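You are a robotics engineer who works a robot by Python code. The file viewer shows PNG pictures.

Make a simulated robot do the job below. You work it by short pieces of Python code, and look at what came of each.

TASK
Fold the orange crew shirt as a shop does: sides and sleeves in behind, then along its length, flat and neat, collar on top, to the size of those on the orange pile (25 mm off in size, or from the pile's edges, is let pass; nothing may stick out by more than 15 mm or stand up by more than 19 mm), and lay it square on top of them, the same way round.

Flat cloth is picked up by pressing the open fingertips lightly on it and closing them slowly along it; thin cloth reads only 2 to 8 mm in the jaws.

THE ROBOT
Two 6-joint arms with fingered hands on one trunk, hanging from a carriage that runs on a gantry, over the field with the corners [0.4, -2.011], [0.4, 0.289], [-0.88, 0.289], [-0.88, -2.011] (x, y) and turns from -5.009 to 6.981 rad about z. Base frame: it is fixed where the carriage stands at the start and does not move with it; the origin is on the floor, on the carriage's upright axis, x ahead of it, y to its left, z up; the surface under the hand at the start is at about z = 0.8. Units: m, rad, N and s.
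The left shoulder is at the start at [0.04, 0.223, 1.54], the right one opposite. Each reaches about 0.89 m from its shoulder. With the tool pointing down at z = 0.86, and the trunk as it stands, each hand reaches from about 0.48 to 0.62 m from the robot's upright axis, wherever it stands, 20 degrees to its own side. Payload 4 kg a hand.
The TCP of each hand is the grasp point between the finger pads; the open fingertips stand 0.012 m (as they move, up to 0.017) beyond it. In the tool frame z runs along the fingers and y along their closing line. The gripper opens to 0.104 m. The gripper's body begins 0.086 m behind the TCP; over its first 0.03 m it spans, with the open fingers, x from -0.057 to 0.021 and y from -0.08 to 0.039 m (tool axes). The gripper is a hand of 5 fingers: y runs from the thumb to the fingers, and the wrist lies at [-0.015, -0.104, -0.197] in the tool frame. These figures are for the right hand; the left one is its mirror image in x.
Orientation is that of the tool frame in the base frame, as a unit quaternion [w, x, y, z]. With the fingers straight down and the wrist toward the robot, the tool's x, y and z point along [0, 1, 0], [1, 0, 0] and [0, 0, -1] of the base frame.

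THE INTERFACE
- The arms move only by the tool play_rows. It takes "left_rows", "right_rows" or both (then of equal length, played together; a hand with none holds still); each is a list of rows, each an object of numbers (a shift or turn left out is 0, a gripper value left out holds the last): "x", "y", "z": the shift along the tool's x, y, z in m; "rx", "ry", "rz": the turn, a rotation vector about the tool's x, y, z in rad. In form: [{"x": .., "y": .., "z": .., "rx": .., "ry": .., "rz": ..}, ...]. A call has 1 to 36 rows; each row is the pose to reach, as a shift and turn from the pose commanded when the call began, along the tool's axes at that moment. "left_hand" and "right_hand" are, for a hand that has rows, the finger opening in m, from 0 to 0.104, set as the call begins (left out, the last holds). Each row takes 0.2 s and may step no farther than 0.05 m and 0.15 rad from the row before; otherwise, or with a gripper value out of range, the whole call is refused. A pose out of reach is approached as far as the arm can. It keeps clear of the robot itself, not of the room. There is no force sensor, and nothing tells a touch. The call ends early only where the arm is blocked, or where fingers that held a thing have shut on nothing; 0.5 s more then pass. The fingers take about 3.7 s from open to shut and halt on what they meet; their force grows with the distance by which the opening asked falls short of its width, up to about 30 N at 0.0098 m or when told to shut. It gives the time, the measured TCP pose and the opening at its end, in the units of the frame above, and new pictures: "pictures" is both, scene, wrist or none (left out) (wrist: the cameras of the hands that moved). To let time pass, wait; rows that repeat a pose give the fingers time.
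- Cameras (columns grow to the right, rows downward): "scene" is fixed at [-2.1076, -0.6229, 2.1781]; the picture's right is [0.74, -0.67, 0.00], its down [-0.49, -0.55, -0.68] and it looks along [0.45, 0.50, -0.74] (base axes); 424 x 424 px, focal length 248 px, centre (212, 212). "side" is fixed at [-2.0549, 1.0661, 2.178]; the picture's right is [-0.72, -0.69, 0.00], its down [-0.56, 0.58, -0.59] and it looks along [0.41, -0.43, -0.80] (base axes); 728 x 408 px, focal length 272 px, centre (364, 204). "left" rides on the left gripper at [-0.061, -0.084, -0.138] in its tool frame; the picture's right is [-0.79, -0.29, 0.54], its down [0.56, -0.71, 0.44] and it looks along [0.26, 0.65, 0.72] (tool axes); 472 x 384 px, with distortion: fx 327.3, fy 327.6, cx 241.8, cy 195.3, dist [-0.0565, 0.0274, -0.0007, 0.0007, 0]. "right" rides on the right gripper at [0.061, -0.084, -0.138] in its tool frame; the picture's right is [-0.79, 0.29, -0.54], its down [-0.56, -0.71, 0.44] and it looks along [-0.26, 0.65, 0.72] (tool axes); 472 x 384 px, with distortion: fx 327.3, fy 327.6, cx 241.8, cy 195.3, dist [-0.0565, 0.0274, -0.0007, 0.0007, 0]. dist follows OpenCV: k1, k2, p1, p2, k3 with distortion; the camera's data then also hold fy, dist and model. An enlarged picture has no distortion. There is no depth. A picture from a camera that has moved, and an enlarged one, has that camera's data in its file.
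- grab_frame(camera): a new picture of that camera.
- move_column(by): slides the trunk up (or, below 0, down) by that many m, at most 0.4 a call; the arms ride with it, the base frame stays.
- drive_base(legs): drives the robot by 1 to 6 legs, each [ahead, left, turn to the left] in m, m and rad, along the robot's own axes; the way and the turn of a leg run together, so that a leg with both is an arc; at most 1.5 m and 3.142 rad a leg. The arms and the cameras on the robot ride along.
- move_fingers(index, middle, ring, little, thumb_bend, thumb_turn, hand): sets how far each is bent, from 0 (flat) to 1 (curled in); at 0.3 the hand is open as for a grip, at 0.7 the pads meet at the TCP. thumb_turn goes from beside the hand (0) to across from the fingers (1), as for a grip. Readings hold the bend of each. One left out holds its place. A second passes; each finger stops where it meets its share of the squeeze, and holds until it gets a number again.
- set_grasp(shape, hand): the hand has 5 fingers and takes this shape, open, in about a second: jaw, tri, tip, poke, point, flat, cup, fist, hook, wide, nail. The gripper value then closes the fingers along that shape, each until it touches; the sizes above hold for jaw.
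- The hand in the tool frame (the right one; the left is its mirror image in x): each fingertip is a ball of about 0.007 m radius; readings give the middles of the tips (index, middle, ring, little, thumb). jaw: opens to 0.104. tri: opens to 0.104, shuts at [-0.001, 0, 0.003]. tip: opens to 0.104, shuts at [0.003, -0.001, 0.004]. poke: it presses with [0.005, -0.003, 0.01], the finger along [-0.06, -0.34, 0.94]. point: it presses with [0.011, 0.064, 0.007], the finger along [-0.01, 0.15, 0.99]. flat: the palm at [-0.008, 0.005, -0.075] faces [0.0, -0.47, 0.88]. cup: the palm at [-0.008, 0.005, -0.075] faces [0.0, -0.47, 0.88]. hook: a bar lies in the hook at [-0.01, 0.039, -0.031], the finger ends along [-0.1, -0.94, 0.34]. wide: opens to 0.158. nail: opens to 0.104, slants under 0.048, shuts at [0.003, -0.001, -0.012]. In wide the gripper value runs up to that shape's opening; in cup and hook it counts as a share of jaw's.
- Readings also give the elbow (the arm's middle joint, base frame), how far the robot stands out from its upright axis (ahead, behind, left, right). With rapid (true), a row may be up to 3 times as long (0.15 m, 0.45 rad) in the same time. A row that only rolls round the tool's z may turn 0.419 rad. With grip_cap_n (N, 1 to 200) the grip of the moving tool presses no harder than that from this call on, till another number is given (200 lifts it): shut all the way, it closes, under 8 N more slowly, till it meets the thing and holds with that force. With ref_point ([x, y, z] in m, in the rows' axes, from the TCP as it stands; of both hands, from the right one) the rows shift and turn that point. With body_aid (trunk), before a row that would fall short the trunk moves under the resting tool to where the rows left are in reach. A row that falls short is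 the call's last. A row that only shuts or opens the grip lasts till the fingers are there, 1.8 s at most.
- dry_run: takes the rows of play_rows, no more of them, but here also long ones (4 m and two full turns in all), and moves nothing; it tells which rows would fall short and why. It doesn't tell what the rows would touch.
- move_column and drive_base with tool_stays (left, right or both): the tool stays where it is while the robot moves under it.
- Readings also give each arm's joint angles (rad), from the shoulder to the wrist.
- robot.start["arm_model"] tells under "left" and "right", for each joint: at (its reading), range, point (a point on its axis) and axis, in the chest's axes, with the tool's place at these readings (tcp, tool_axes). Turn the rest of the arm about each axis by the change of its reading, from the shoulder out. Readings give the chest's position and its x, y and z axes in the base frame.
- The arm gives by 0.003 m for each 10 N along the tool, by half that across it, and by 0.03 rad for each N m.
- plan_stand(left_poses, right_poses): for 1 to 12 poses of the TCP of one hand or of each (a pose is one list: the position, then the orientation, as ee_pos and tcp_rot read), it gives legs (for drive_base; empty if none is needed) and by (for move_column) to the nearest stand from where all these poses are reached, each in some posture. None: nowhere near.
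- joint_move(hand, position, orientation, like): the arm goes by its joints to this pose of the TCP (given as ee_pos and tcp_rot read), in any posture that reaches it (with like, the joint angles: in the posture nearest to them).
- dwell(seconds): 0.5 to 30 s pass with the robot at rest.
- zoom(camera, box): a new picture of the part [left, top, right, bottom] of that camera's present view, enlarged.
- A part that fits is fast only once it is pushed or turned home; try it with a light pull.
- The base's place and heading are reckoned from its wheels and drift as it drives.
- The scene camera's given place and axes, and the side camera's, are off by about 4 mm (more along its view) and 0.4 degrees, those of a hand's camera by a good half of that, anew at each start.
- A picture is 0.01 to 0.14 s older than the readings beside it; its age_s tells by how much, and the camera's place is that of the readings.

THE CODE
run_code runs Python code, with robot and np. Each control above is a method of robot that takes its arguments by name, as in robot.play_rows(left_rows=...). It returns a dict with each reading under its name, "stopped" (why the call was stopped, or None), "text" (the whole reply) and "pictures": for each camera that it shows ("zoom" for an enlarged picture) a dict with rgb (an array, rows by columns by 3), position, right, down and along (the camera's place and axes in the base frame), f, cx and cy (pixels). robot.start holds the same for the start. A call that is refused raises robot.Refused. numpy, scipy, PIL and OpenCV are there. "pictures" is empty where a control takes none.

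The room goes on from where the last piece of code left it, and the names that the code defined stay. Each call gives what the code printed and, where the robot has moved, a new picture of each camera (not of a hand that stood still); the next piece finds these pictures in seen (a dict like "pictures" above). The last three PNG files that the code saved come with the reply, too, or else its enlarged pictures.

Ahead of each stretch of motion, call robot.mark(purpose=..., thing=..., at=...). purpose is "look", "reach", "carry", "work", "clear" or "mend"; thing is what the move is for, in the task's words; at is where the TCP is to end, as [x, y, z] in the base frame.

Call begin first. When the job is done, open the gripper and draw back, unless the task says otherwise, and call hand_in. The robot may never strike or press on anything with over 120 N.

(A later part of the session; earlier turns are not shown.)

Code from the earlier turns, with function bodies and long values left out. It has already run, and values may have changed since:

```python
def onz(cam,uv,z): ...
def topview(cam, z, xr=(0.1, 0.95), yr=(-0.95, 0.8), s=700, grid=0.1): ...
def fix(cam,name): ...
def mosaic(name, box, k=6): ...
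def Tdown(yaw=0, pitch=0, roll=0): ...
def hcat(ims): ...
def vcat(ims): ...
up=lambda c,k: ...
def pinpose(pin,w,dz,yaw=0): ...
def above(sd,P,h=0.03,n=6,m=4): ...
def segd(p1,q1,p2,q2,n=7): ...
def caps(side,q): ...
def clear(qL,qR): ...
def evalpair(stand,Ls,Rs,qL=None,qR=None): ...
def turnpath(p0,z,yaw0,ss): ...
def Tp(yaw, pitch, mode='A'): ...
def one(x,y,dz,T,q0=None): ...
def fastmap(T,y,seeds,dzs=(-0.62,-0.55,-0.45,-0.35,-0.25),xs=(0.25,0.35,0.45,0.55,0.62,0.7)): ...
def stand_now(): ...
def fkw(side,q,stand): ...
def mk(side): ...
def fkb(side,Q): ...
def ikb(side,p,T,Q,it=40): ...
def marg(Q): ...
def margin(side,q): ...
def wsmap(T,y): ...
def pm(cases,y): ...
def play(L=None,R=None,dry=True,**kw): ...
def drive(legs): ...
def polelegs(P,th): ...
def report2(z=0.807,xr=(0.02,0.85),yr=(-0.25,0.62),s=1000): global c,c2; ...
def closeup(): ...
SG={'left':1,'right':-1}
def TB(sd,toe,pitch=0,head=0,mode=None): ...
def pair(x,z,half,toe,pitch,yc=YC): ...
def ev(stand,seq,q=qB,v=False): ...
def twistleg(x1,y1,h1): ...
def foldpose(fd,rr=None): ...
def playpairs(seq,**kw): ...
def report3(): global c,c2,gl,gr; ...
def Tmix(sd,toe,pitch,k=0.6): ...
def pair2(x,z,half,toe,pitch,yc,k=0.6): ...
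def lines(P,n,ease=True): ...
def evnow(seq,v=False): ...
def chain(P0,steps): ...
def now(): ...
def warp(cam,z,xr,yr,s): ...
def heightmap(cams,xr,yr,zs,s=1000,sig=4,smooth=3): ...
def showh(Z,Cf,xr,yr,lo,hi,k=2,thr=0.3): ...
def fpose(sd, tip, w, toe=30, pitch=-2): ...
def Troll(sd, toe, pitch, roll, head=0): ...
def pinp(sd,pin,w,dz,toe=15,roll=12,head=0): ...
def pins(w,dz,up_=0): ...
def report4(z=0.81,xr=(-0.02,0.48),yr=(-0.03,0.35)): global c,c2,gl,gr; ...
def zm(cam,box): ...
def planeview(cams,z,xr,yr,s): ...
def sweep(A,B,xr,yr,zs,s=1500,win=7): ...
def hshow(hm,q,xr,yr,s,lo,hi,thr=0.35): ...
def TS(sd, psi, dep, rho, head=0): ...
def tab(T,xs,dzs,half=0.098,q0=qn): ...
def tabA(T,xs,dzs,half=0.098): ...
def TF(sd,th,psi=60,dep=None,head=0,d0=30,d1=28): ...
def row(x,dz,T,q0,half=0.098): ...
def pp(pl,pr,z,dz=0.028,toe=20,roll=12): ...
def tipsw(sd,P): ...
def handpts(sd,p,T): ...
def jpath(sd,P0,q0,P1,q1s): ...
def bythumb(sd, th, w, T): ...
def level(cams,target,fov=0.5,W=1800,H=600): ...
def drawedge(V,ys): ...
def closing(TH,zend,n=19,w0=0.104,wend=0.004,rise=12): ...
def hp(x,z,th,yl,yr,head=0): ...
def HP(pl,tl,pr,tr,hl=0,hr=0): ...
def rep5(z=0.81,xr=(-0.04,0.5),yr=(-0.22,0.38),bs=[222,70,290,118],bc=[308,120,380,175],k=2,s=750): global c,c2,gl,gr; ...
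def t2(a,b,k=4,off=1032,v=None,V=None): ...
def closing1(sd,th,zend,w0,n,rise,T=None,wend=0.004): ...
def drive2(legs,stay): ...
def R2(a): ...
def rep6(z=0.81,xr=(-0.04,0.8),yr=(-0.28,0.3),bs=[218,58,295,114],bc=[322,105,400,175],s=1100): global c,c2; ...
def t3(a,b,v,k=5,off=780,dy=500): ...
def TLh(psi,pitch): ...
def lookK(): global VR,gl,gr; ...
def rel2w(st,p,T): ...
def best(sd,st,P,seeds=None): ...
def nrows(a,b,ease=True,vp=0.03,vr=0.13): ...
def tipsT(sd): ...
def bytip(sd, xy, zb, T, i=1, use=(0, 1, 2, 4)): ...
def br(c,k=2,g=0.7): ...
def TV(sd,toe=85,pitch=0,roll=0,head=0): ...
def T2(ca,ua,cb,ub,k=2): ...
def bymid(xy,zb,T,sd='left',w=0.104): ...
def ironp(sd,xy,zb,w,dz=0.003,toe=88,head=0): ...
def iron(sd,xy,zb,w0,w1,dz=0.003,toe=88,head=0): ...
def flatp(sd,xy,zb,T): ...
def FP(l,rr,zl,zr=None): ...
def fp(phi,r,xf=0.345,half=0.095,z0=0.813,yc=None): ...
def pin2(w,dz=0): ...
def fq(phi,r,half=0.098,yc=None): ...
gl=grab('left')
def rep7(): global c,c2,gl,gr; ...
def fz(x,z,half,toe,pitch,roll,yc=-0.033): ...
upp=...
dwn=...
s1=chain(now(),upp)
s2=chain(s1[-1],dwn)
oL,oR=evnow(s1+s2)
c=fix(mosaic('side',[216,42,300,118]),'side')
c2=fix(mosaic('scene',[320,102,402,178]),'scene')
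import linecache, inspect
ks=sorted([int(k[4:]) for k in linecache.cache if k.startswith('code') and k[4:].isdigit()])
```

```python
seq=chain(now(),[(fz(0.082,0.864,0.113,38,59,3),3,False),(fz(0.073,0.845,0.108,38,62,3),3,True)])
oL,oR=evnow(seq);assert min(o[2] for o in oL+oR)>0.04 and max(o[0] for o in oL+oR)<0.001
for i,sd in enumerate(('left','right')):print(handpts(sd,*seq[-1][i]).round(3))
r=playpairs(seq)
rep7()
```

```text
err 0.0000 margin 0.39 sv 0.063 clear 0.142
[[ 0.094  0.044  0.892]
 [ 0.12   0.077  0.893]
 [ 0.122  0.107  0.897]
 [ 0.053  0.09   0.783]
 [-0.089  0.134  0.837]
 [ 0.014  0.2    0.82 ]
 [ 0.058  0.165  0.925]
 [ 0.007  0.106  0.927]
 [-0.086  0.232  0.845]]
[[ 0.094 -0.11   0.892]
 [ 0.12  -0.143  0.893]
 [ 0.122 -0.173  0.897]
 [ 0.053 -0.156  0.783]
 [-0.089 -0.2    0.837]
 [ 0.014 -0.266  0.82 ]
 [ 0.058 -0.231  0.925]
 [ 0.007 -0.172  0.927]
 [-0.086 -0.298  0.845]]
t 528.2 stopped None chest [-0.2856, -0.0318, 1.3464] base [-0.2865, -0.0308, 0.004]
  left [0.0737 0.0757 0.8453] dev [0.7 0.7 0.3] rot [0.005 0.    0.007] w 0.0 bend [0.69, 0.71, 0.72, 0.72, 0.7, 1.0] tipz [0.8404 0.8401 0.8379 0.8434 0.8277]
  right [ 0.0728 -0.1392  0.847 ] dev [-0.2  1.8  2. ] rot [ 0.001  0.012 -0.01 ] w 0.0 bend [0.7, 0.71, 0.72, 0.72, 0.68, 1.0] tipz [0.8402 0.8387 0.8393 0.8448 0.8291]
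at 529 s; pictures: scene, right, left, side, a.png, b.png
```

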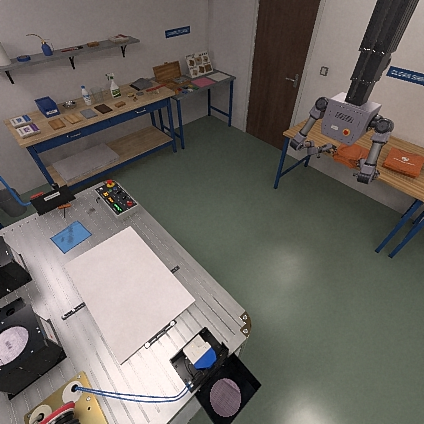

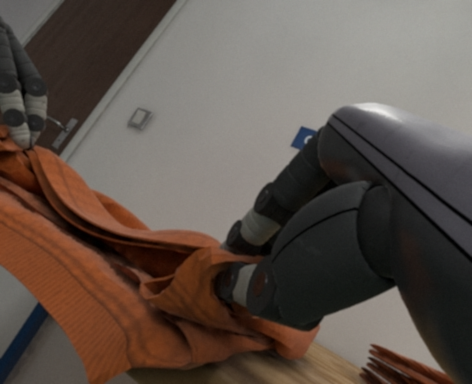

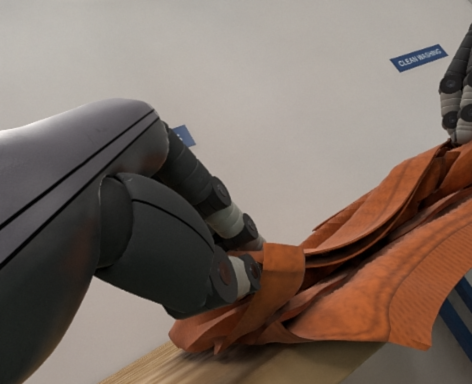

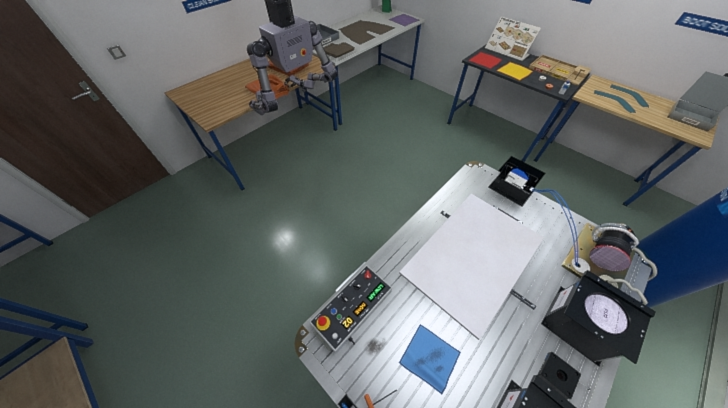

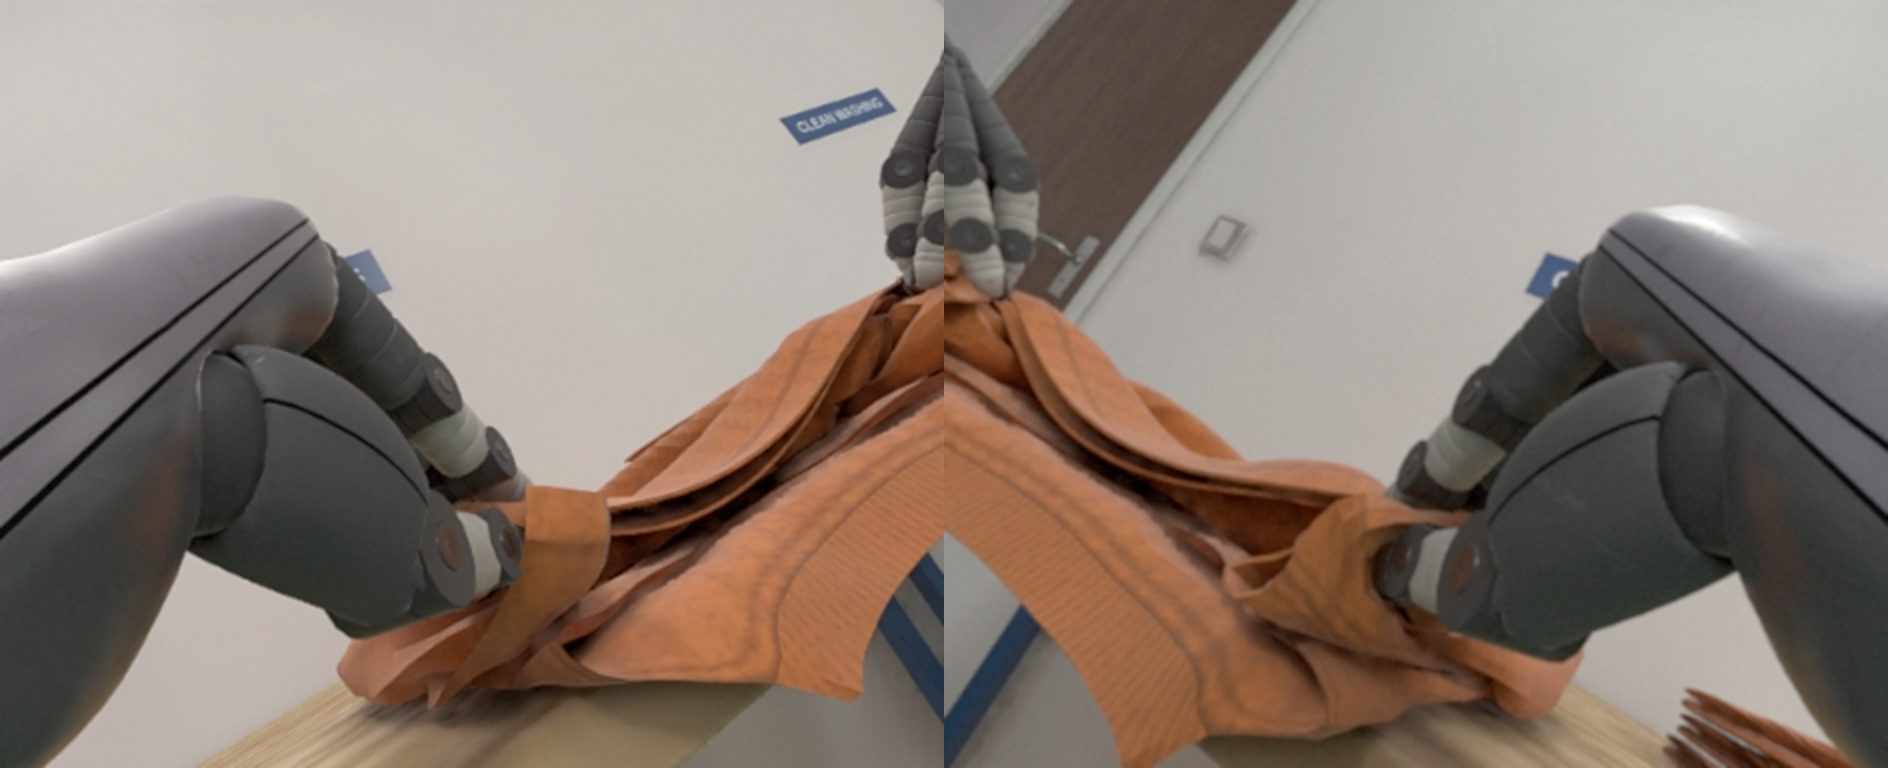

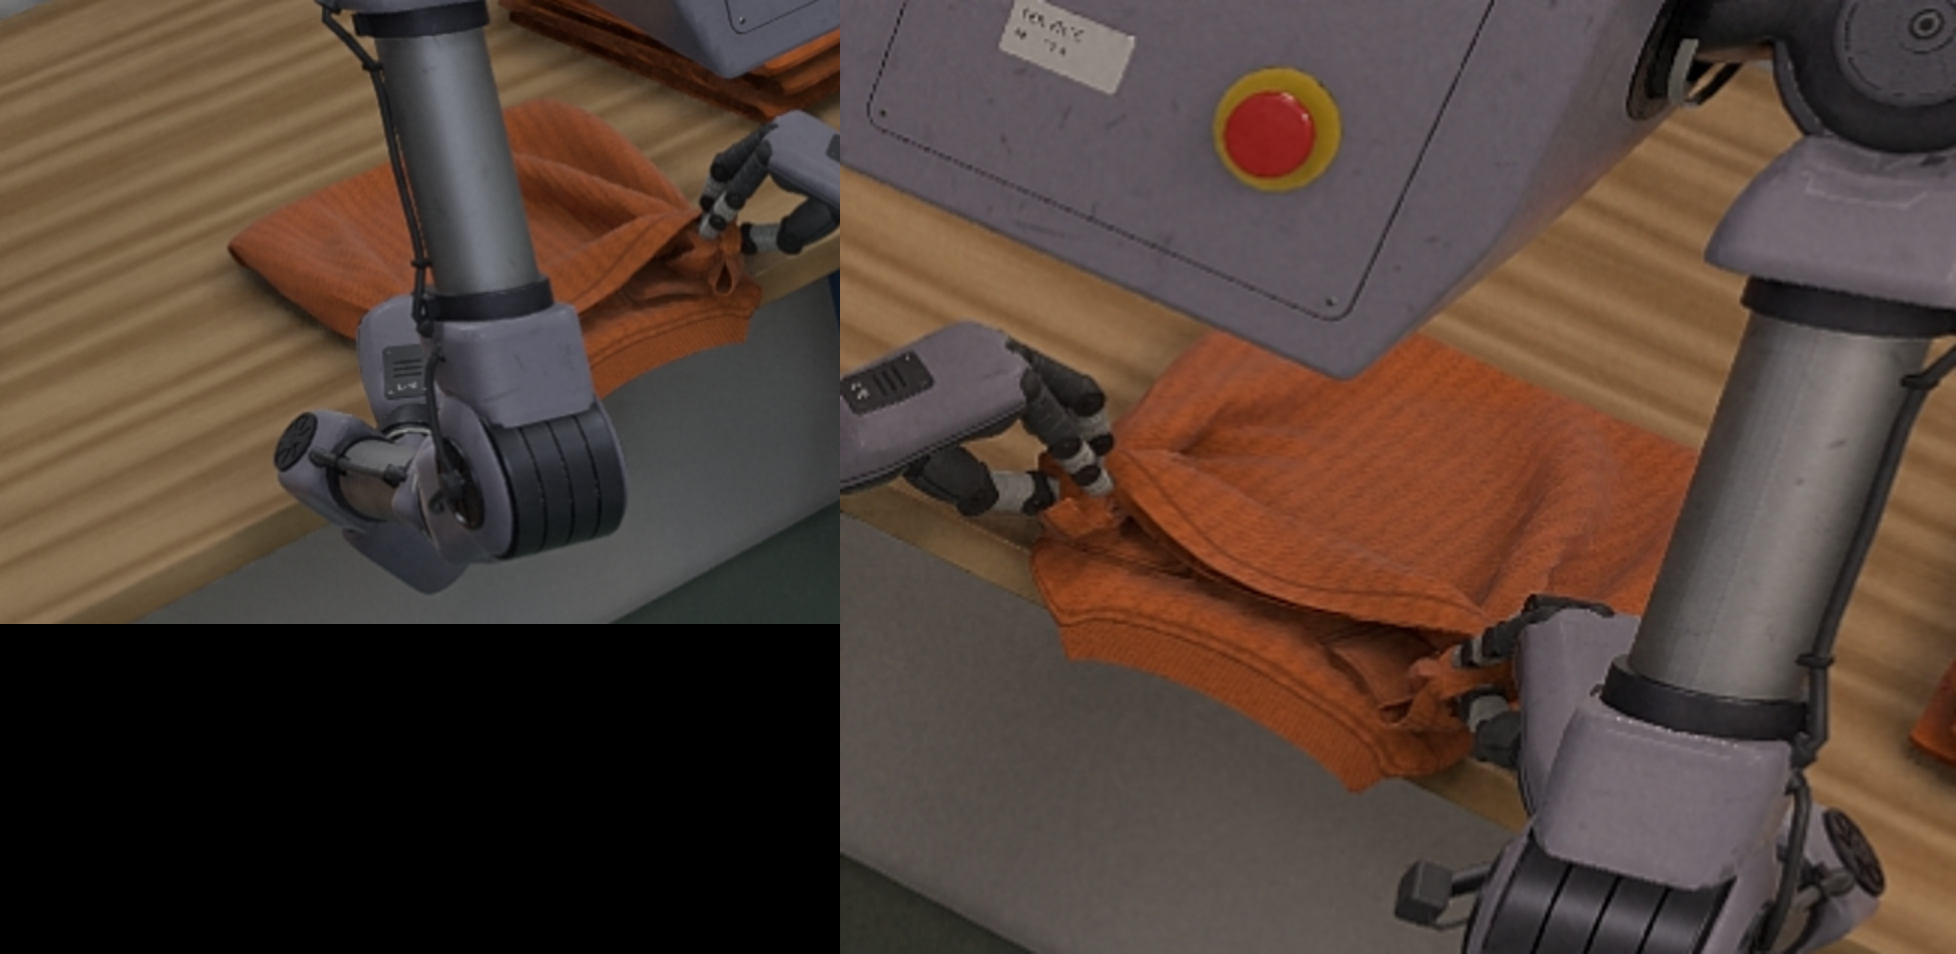

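```python
a1=zm('left',[160,210,374,384]);a2=zm('right',[110,210,324,384])
hcat([br(a1),br(a2)]).save('a.png')
s2=fix(mosaic('scene',[326,148,346,168]),'scene');s1=fix(mosaic('side',[274,78,296,98]),'side')
hcat([up(s2,7),up(s1,7)]).save('b.png')
hcat([topview(c,0.815,(-0.02,0.48),(-0.28,0.22),1600,0.05),topview(c2,0.815,(-0.02,0.48),(-0.28,0.22),1600,0.05)]).save('t.png')
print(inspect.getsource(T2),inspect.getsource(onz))
print(onz(gl,np.array([435,700])/2,0.803),onz(gl,np.array([435,700])/2,0.81))
print(onz(gl,np.array([340,665])/2,0.815))
```

```text
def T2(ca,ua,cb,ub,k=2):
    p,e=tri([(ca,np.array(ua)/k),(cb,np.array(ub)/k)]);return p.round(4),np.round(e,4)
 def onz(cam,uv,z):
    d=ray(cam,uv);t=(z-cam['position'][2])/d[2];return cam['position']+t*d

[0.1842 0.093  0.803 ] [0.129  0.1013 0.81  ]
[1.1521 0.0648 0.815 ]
at 529 s; pictures: a.png, b.png, t.png
```

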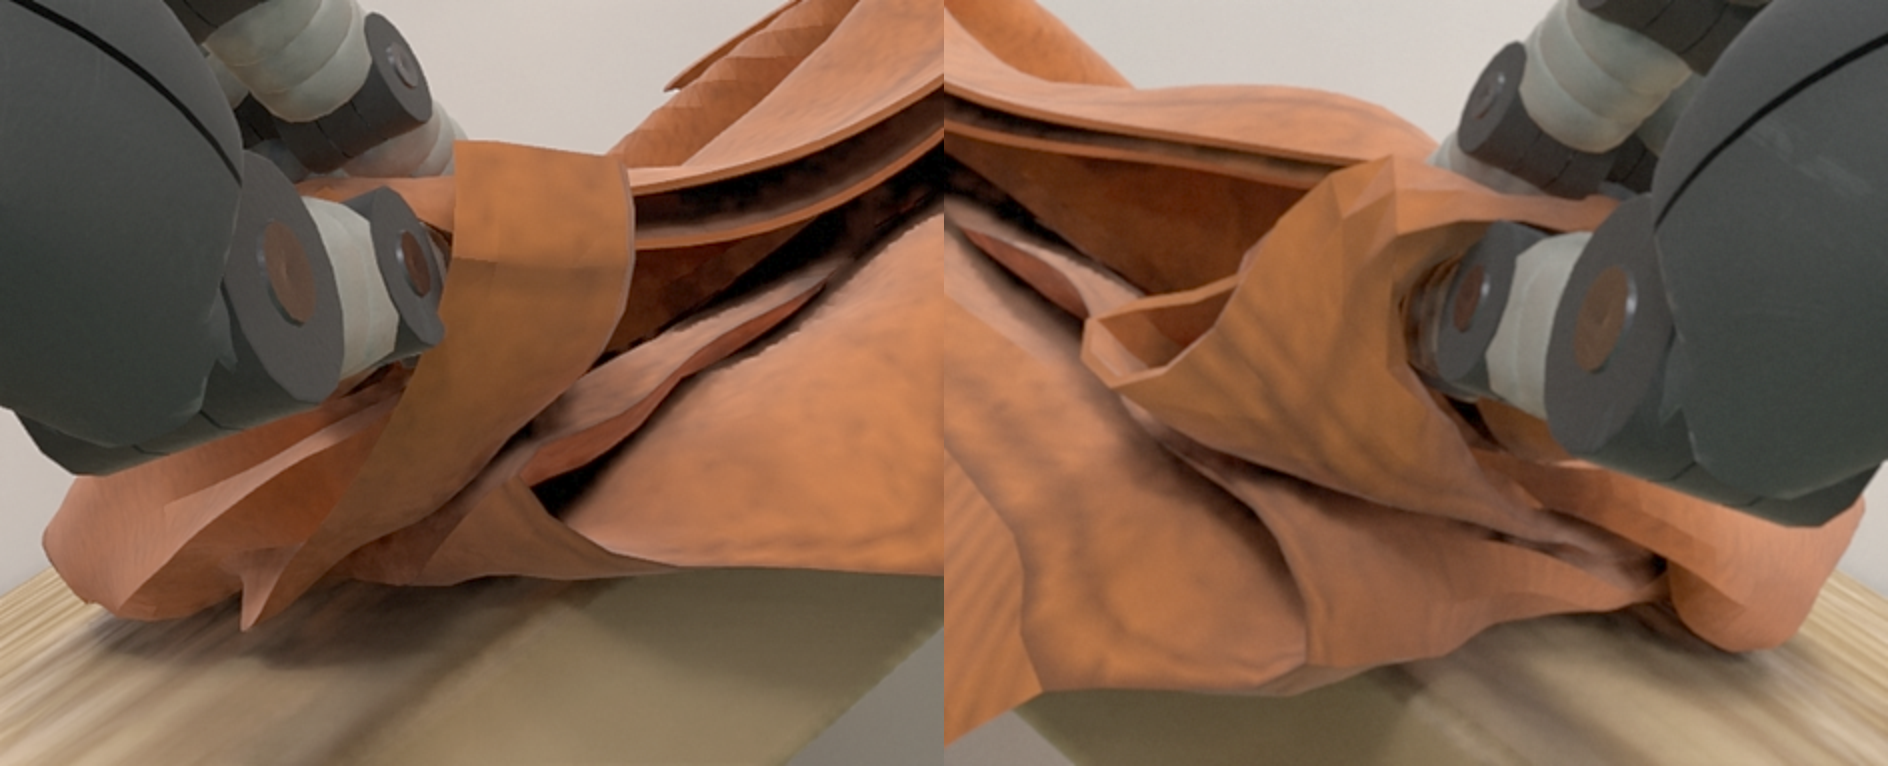

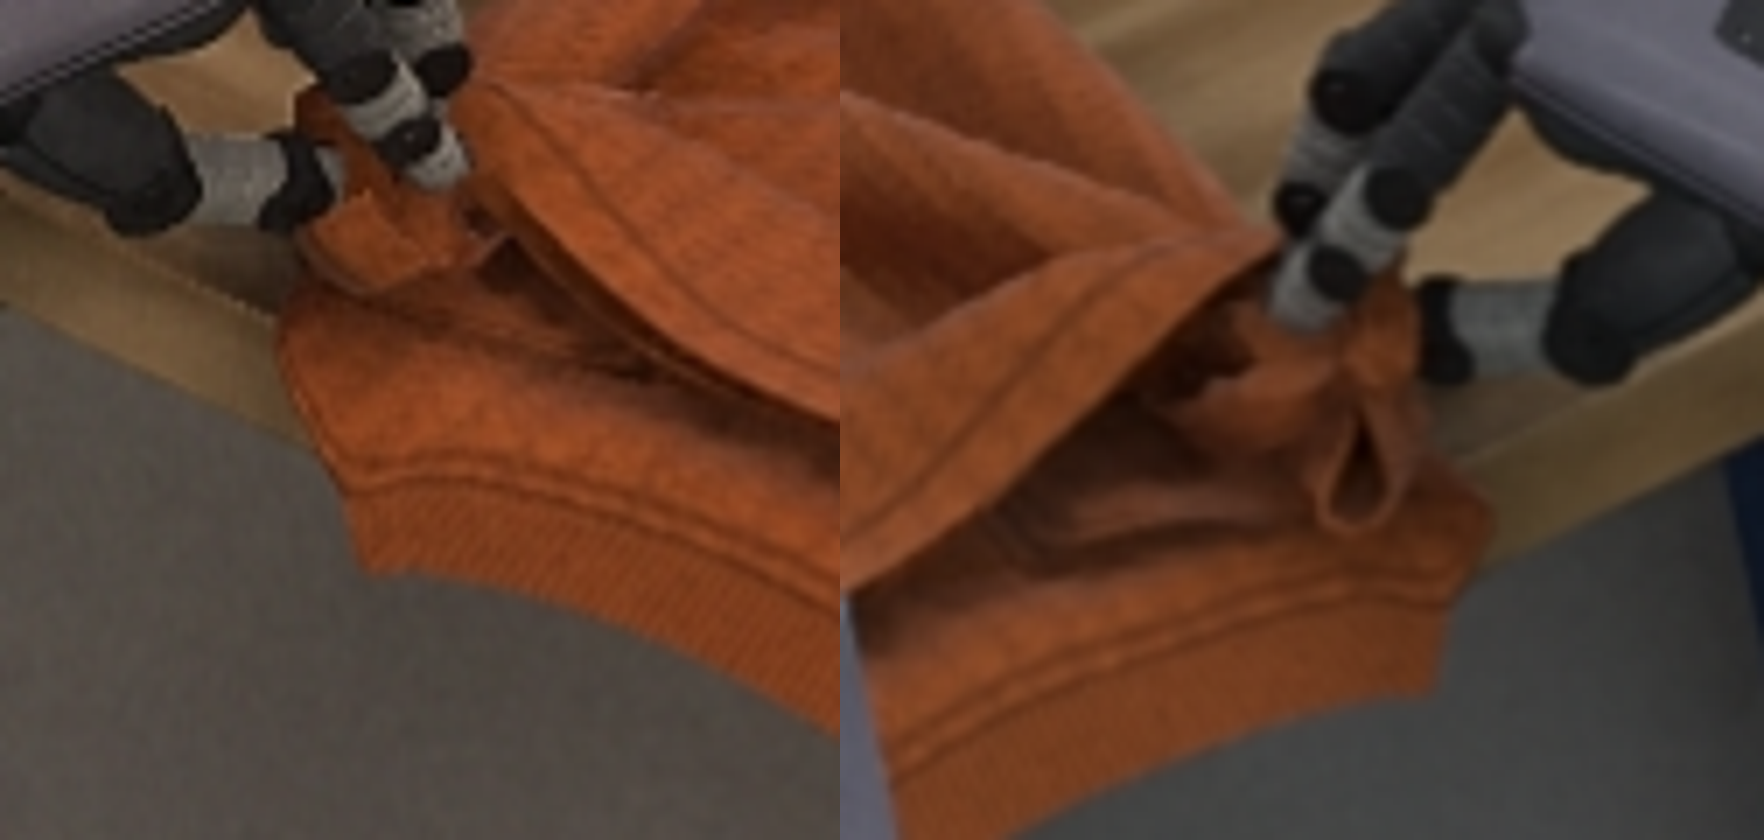

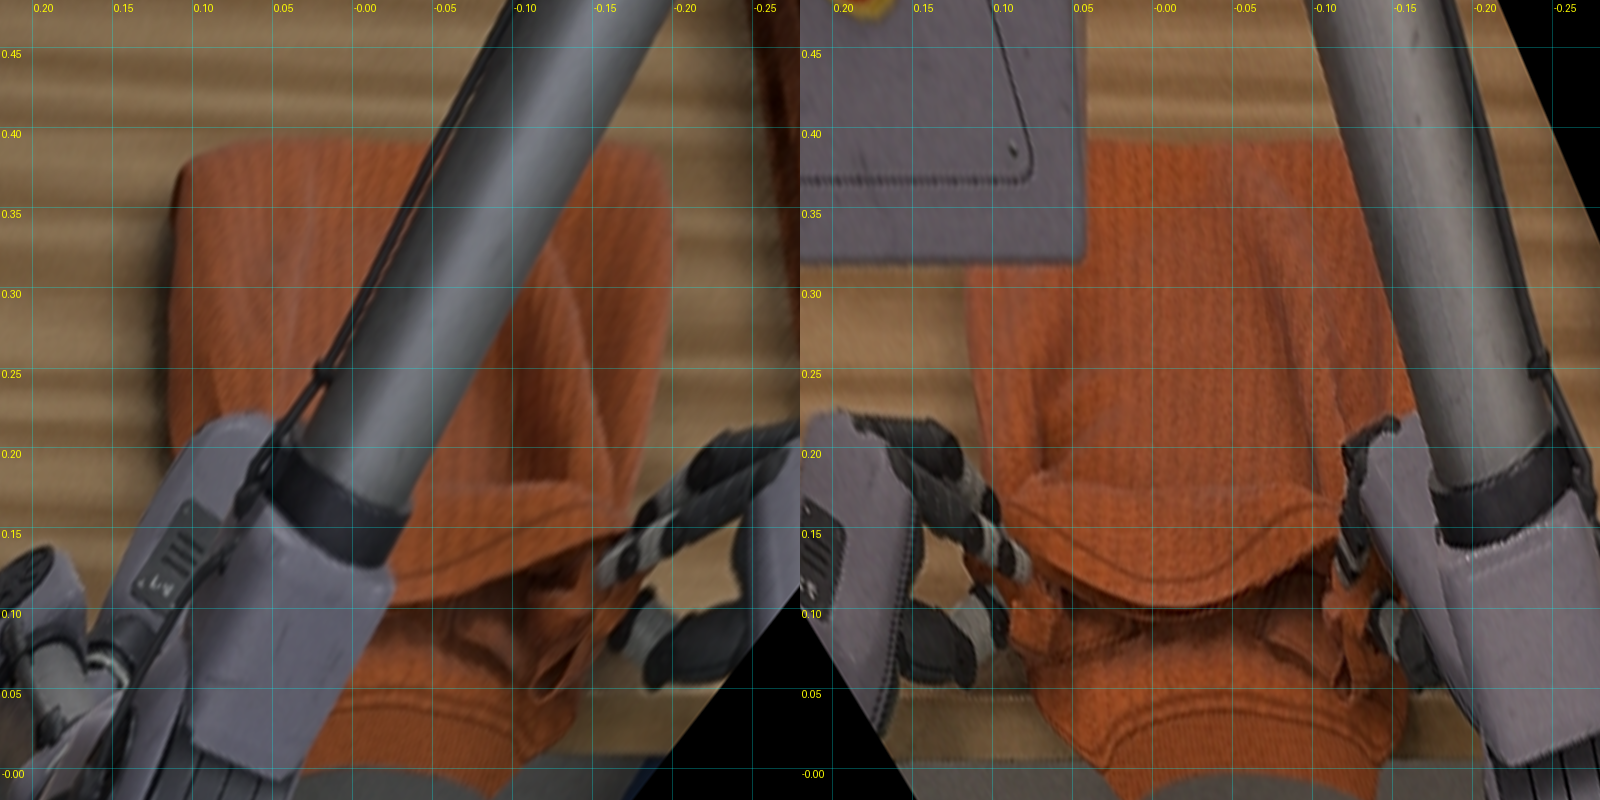

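```python
seq=chain(now(),[(fz(0.06,0.852,0.114,38,62,3),2,False),(fz(0.046,0.843,0.113,38,62,3),3,True)])
oL,oR=evnow(seq);assert min(o[2] for o in oL+oR)>0.04 and max(o[0] for o in oL+oR)<0.001
r=playpairs(seq)
rep7()
hcat([topview(c,0.815,(-0.02,0.48),(-0.28,0.22),1600,0.05),topview(c2,0.815,(-0.02,0.48),(-0.28,0.22),1600,0.05)]).save('t.png')
```

```text
err 0.0001 margin 0.40 sv 0.086 clear 0.148
t 530.2 stopped None chest [-0.2855, -0.0318, 1.3463] base [-0.2865, -0.0308, 0.004]
  left [0.0467 0.0804 0.8426] dev [ 0.7  0.4 -0.4] rot [ 0.005 -0.001  0.006] w 0.0 bend [0.69, 0.71, 0.72, 0.72, 0.7, 1.0] tipz [0.8377 0.8374 0.8352 0.8407 0.825 ]
  right [ 0.0464 -0.1441  0.8447] dev [0.4 1.9 1.7] rot [-0.001  0.002 -0.008] w 0.0 bend [0.7, 0.71, 0.72, 0.72, 0.68, 1.0] tipz [0.8379 0.8365 0.8372 0.8428 0.8268]
at 530 s; pictures: scene, right, left, side, a.png, b.png, t.png
```

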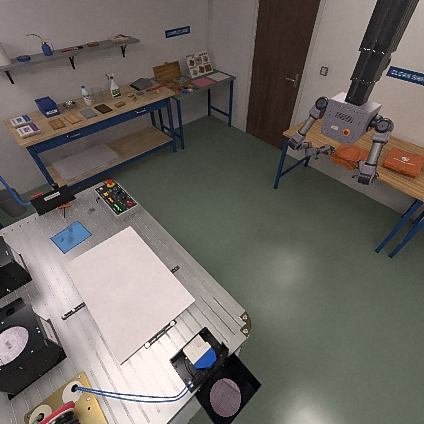

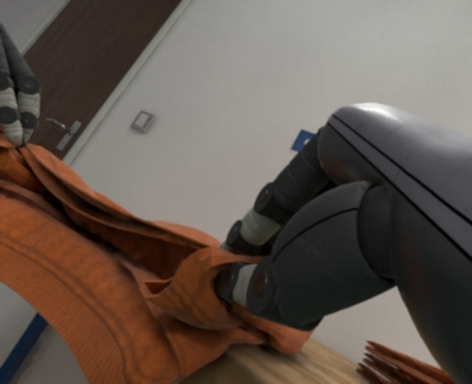

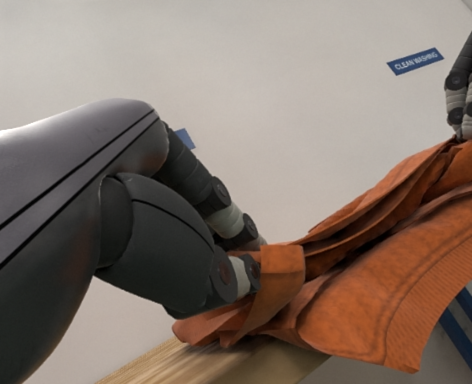

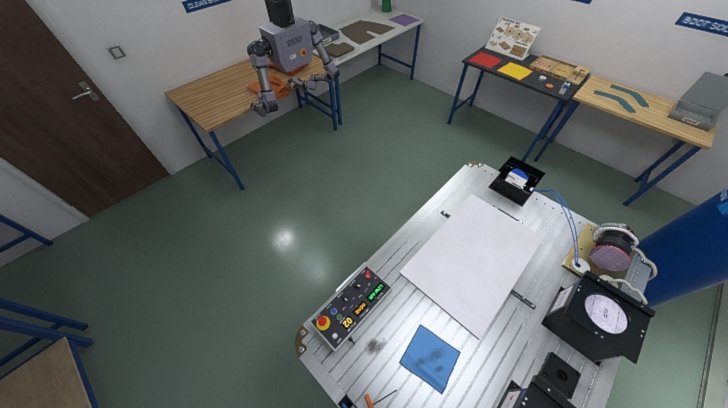

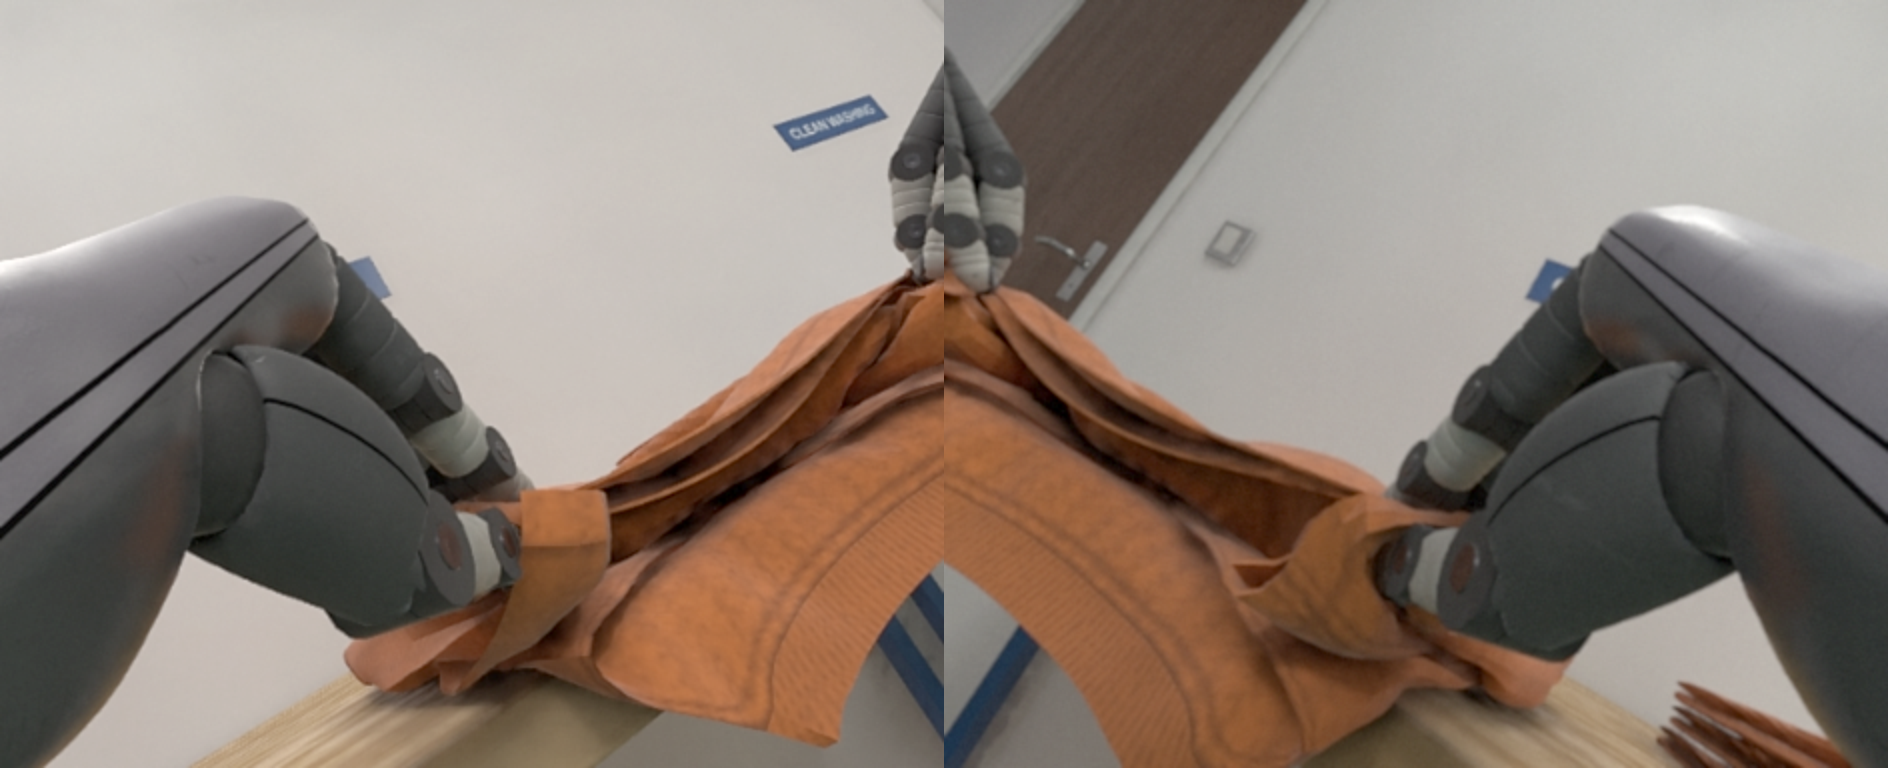

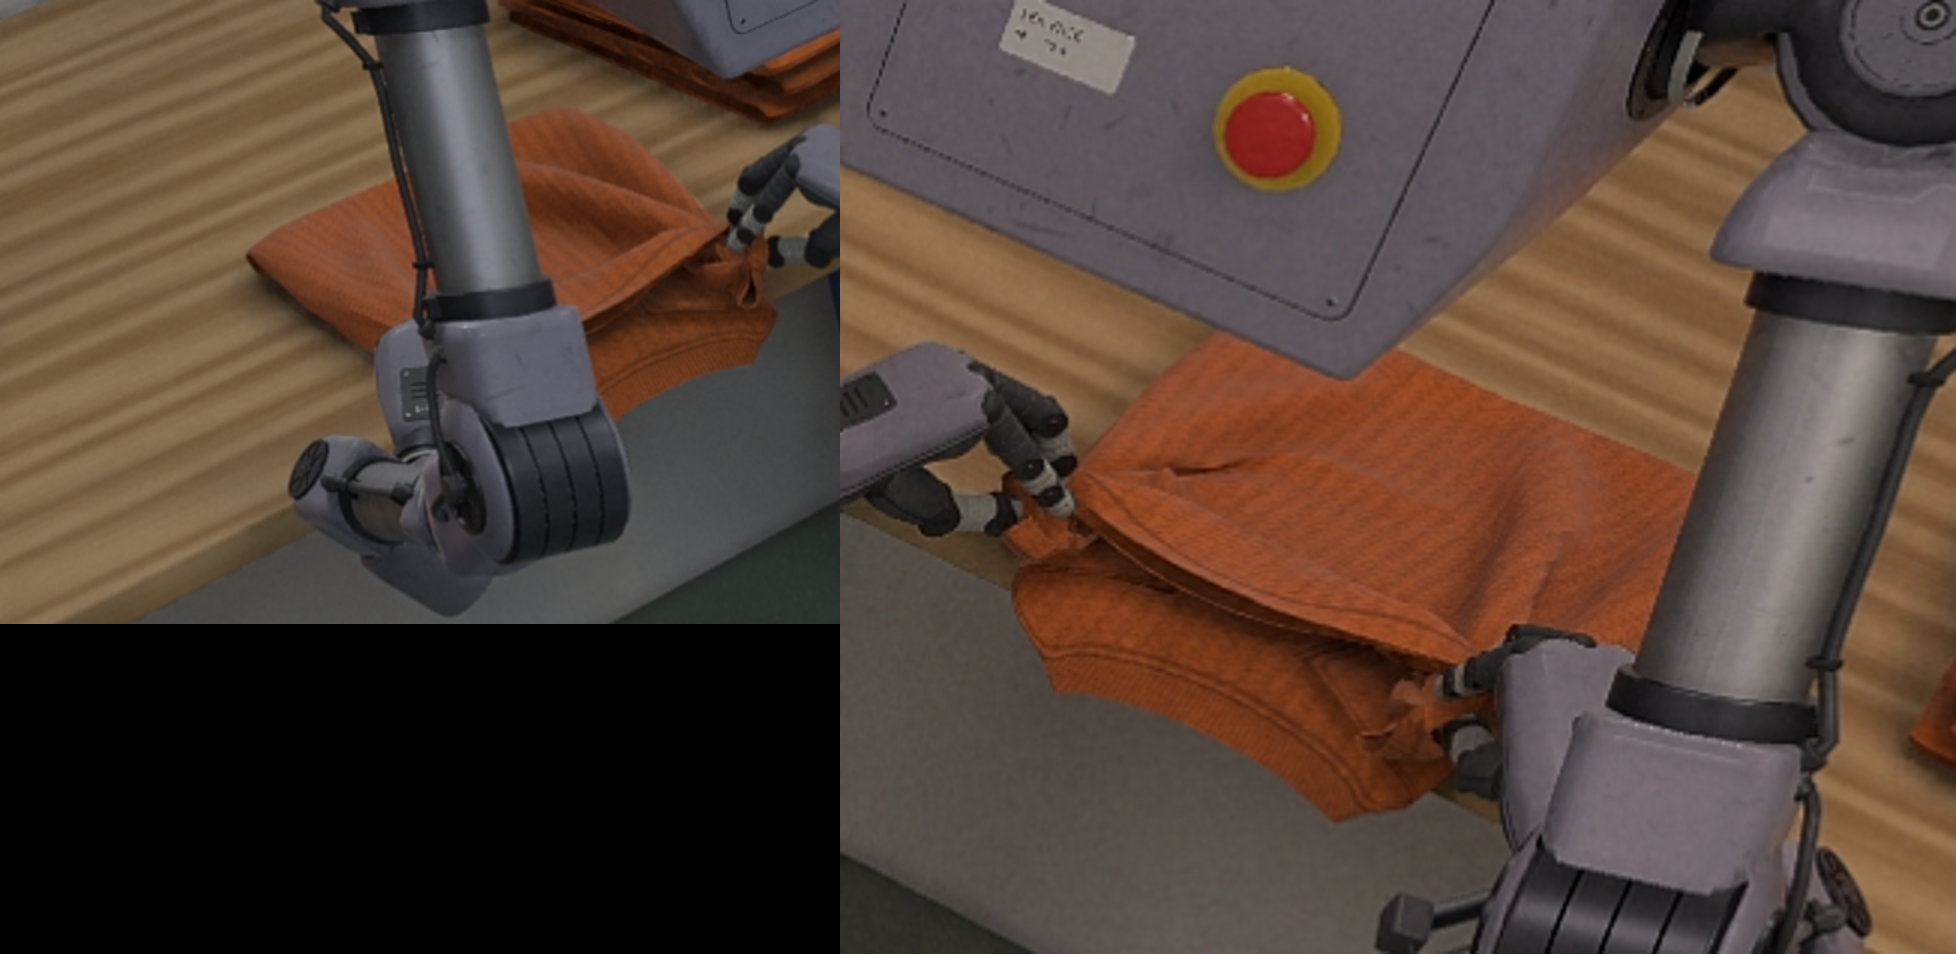

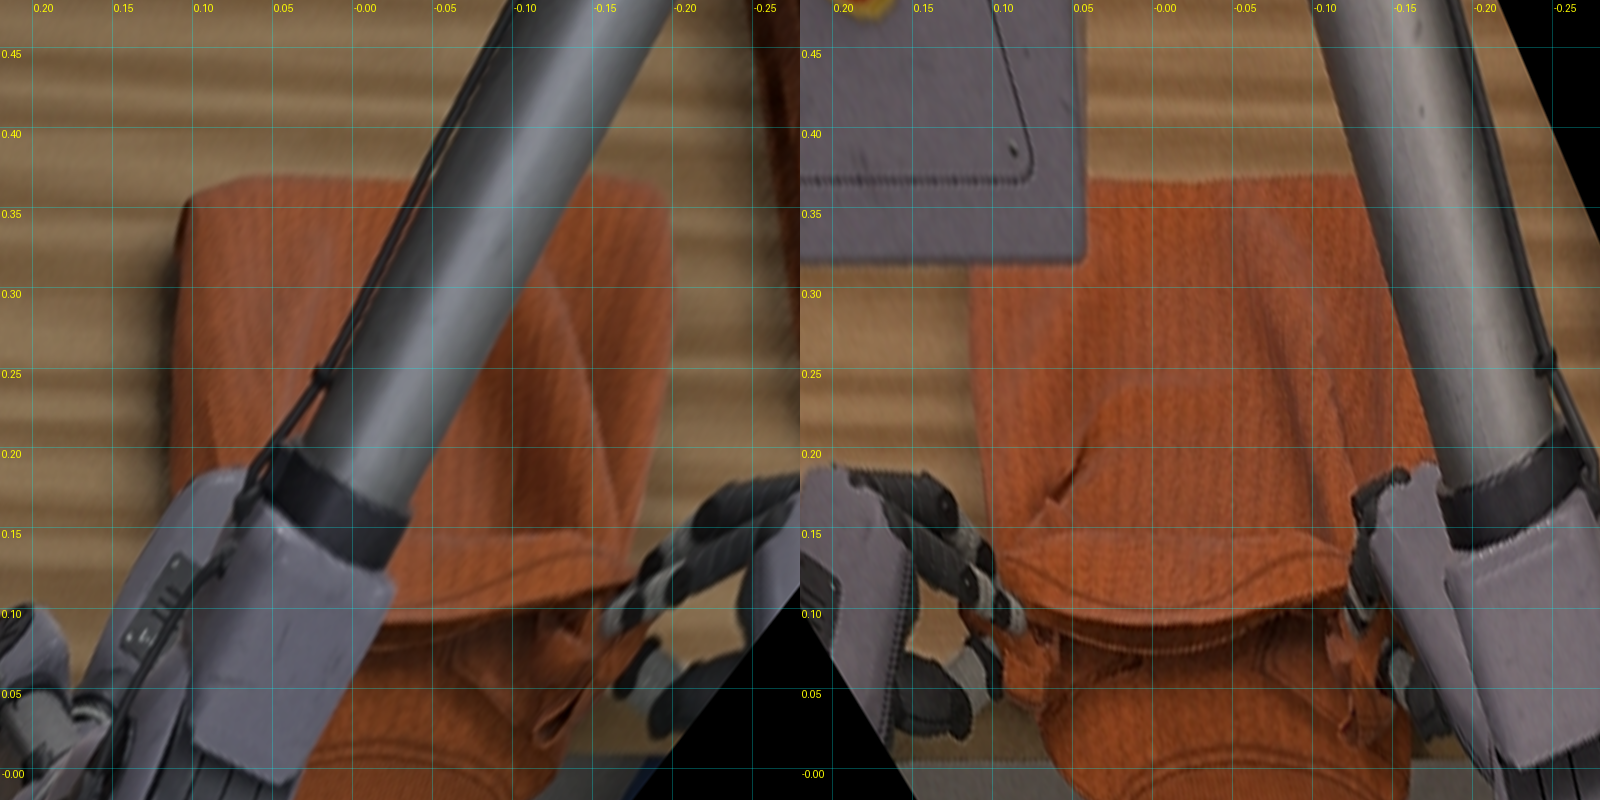

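```python
s1=chain(now(),[(fz(0.031,0.829,0.117,38,62,3),4,True)])
s2=chain(s1[-1],[(fz(0.031,0.832,0.117,38,62,3),3,False),(fz(0.008,0.836,0.136,40,62,2),4,False),(fz(-0.03,0.84,0.18,48,61,1),4,True)])
oL,oR=evnow(s1+s2);assert min(o[2] for o in oL+oR)>0.04 and max(o[0] for o in oL+oR)<0.001
r=playpairs(s1)
robot.mark(purpose='clear',thing='orange crew shirt, hem',at=s2[-1][0][0].tolist())
r=playpairs(s2,lh=0.05,rh=0.05)
rep7()
hcat([topview(c,0.815,(-0.02,0.48),(-0.28,0.22),1600,0.05),topview(c2,0.815,(-0.02,0.48),(-0.28,0.22),1600,0.05)]).save('t.png')
```

```text
err 0.0001 margin 0.25 sv 0.090 clear 0.154
t 531.6 stopped None chest [-0.2855, -0.0317, 1.3464] base [-0.2865, -0.0308, 0.004]
  left [0.032  0.0845 0.8288] dev [ 1.   0.5 -0.2] rot [0.005 0.    0.007] w 0.0 bend [0.69, 0.71, 0.72, 0.72, 0.7, 1.0] tipz [0.8239 0.8236 0.8214 0.8269 0.8112]
  right [ 0.0313 -0.1477  0.8304] dev [0.3 2.3 1.4] rot [-0.001  0.002 -0.008] w 0.0 bend [0.7, 0.71, 0.72, 0.72, 0.68, 1.0] tipz [0.8236 0.8222 0.8229 0.8285 0.8125]
t 534.4 stopped None chest [-0.2857, -0.0318, 1.3463] base [-0.2865, -0.0308, 0.004]
  left [-0.0296  0.1478  0.8403] dev [0.4 0.8 0.3] rot [0.006 0.    0.002] w 0.049 bend [0.5, 0.51, 0.5, 0.5, 0.51, 1.0] tipz [0.8594 0.8593 0.8613 0.8671 0.8031]
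  right [-0.0312 -0.2101  0.8419] dev [-1.2  2.9  1.9] rot [ 0.005  0.007 -0.003] w 0.0499 bend [0.51, 0.51, 0.51, 0.5, 0.52, 1.0] tipz [0.8613 0.8604 0.8619 0.869  0.8047]
at 534 s; pictures: scene, right, left, side, a.png, b.png, t.png
```

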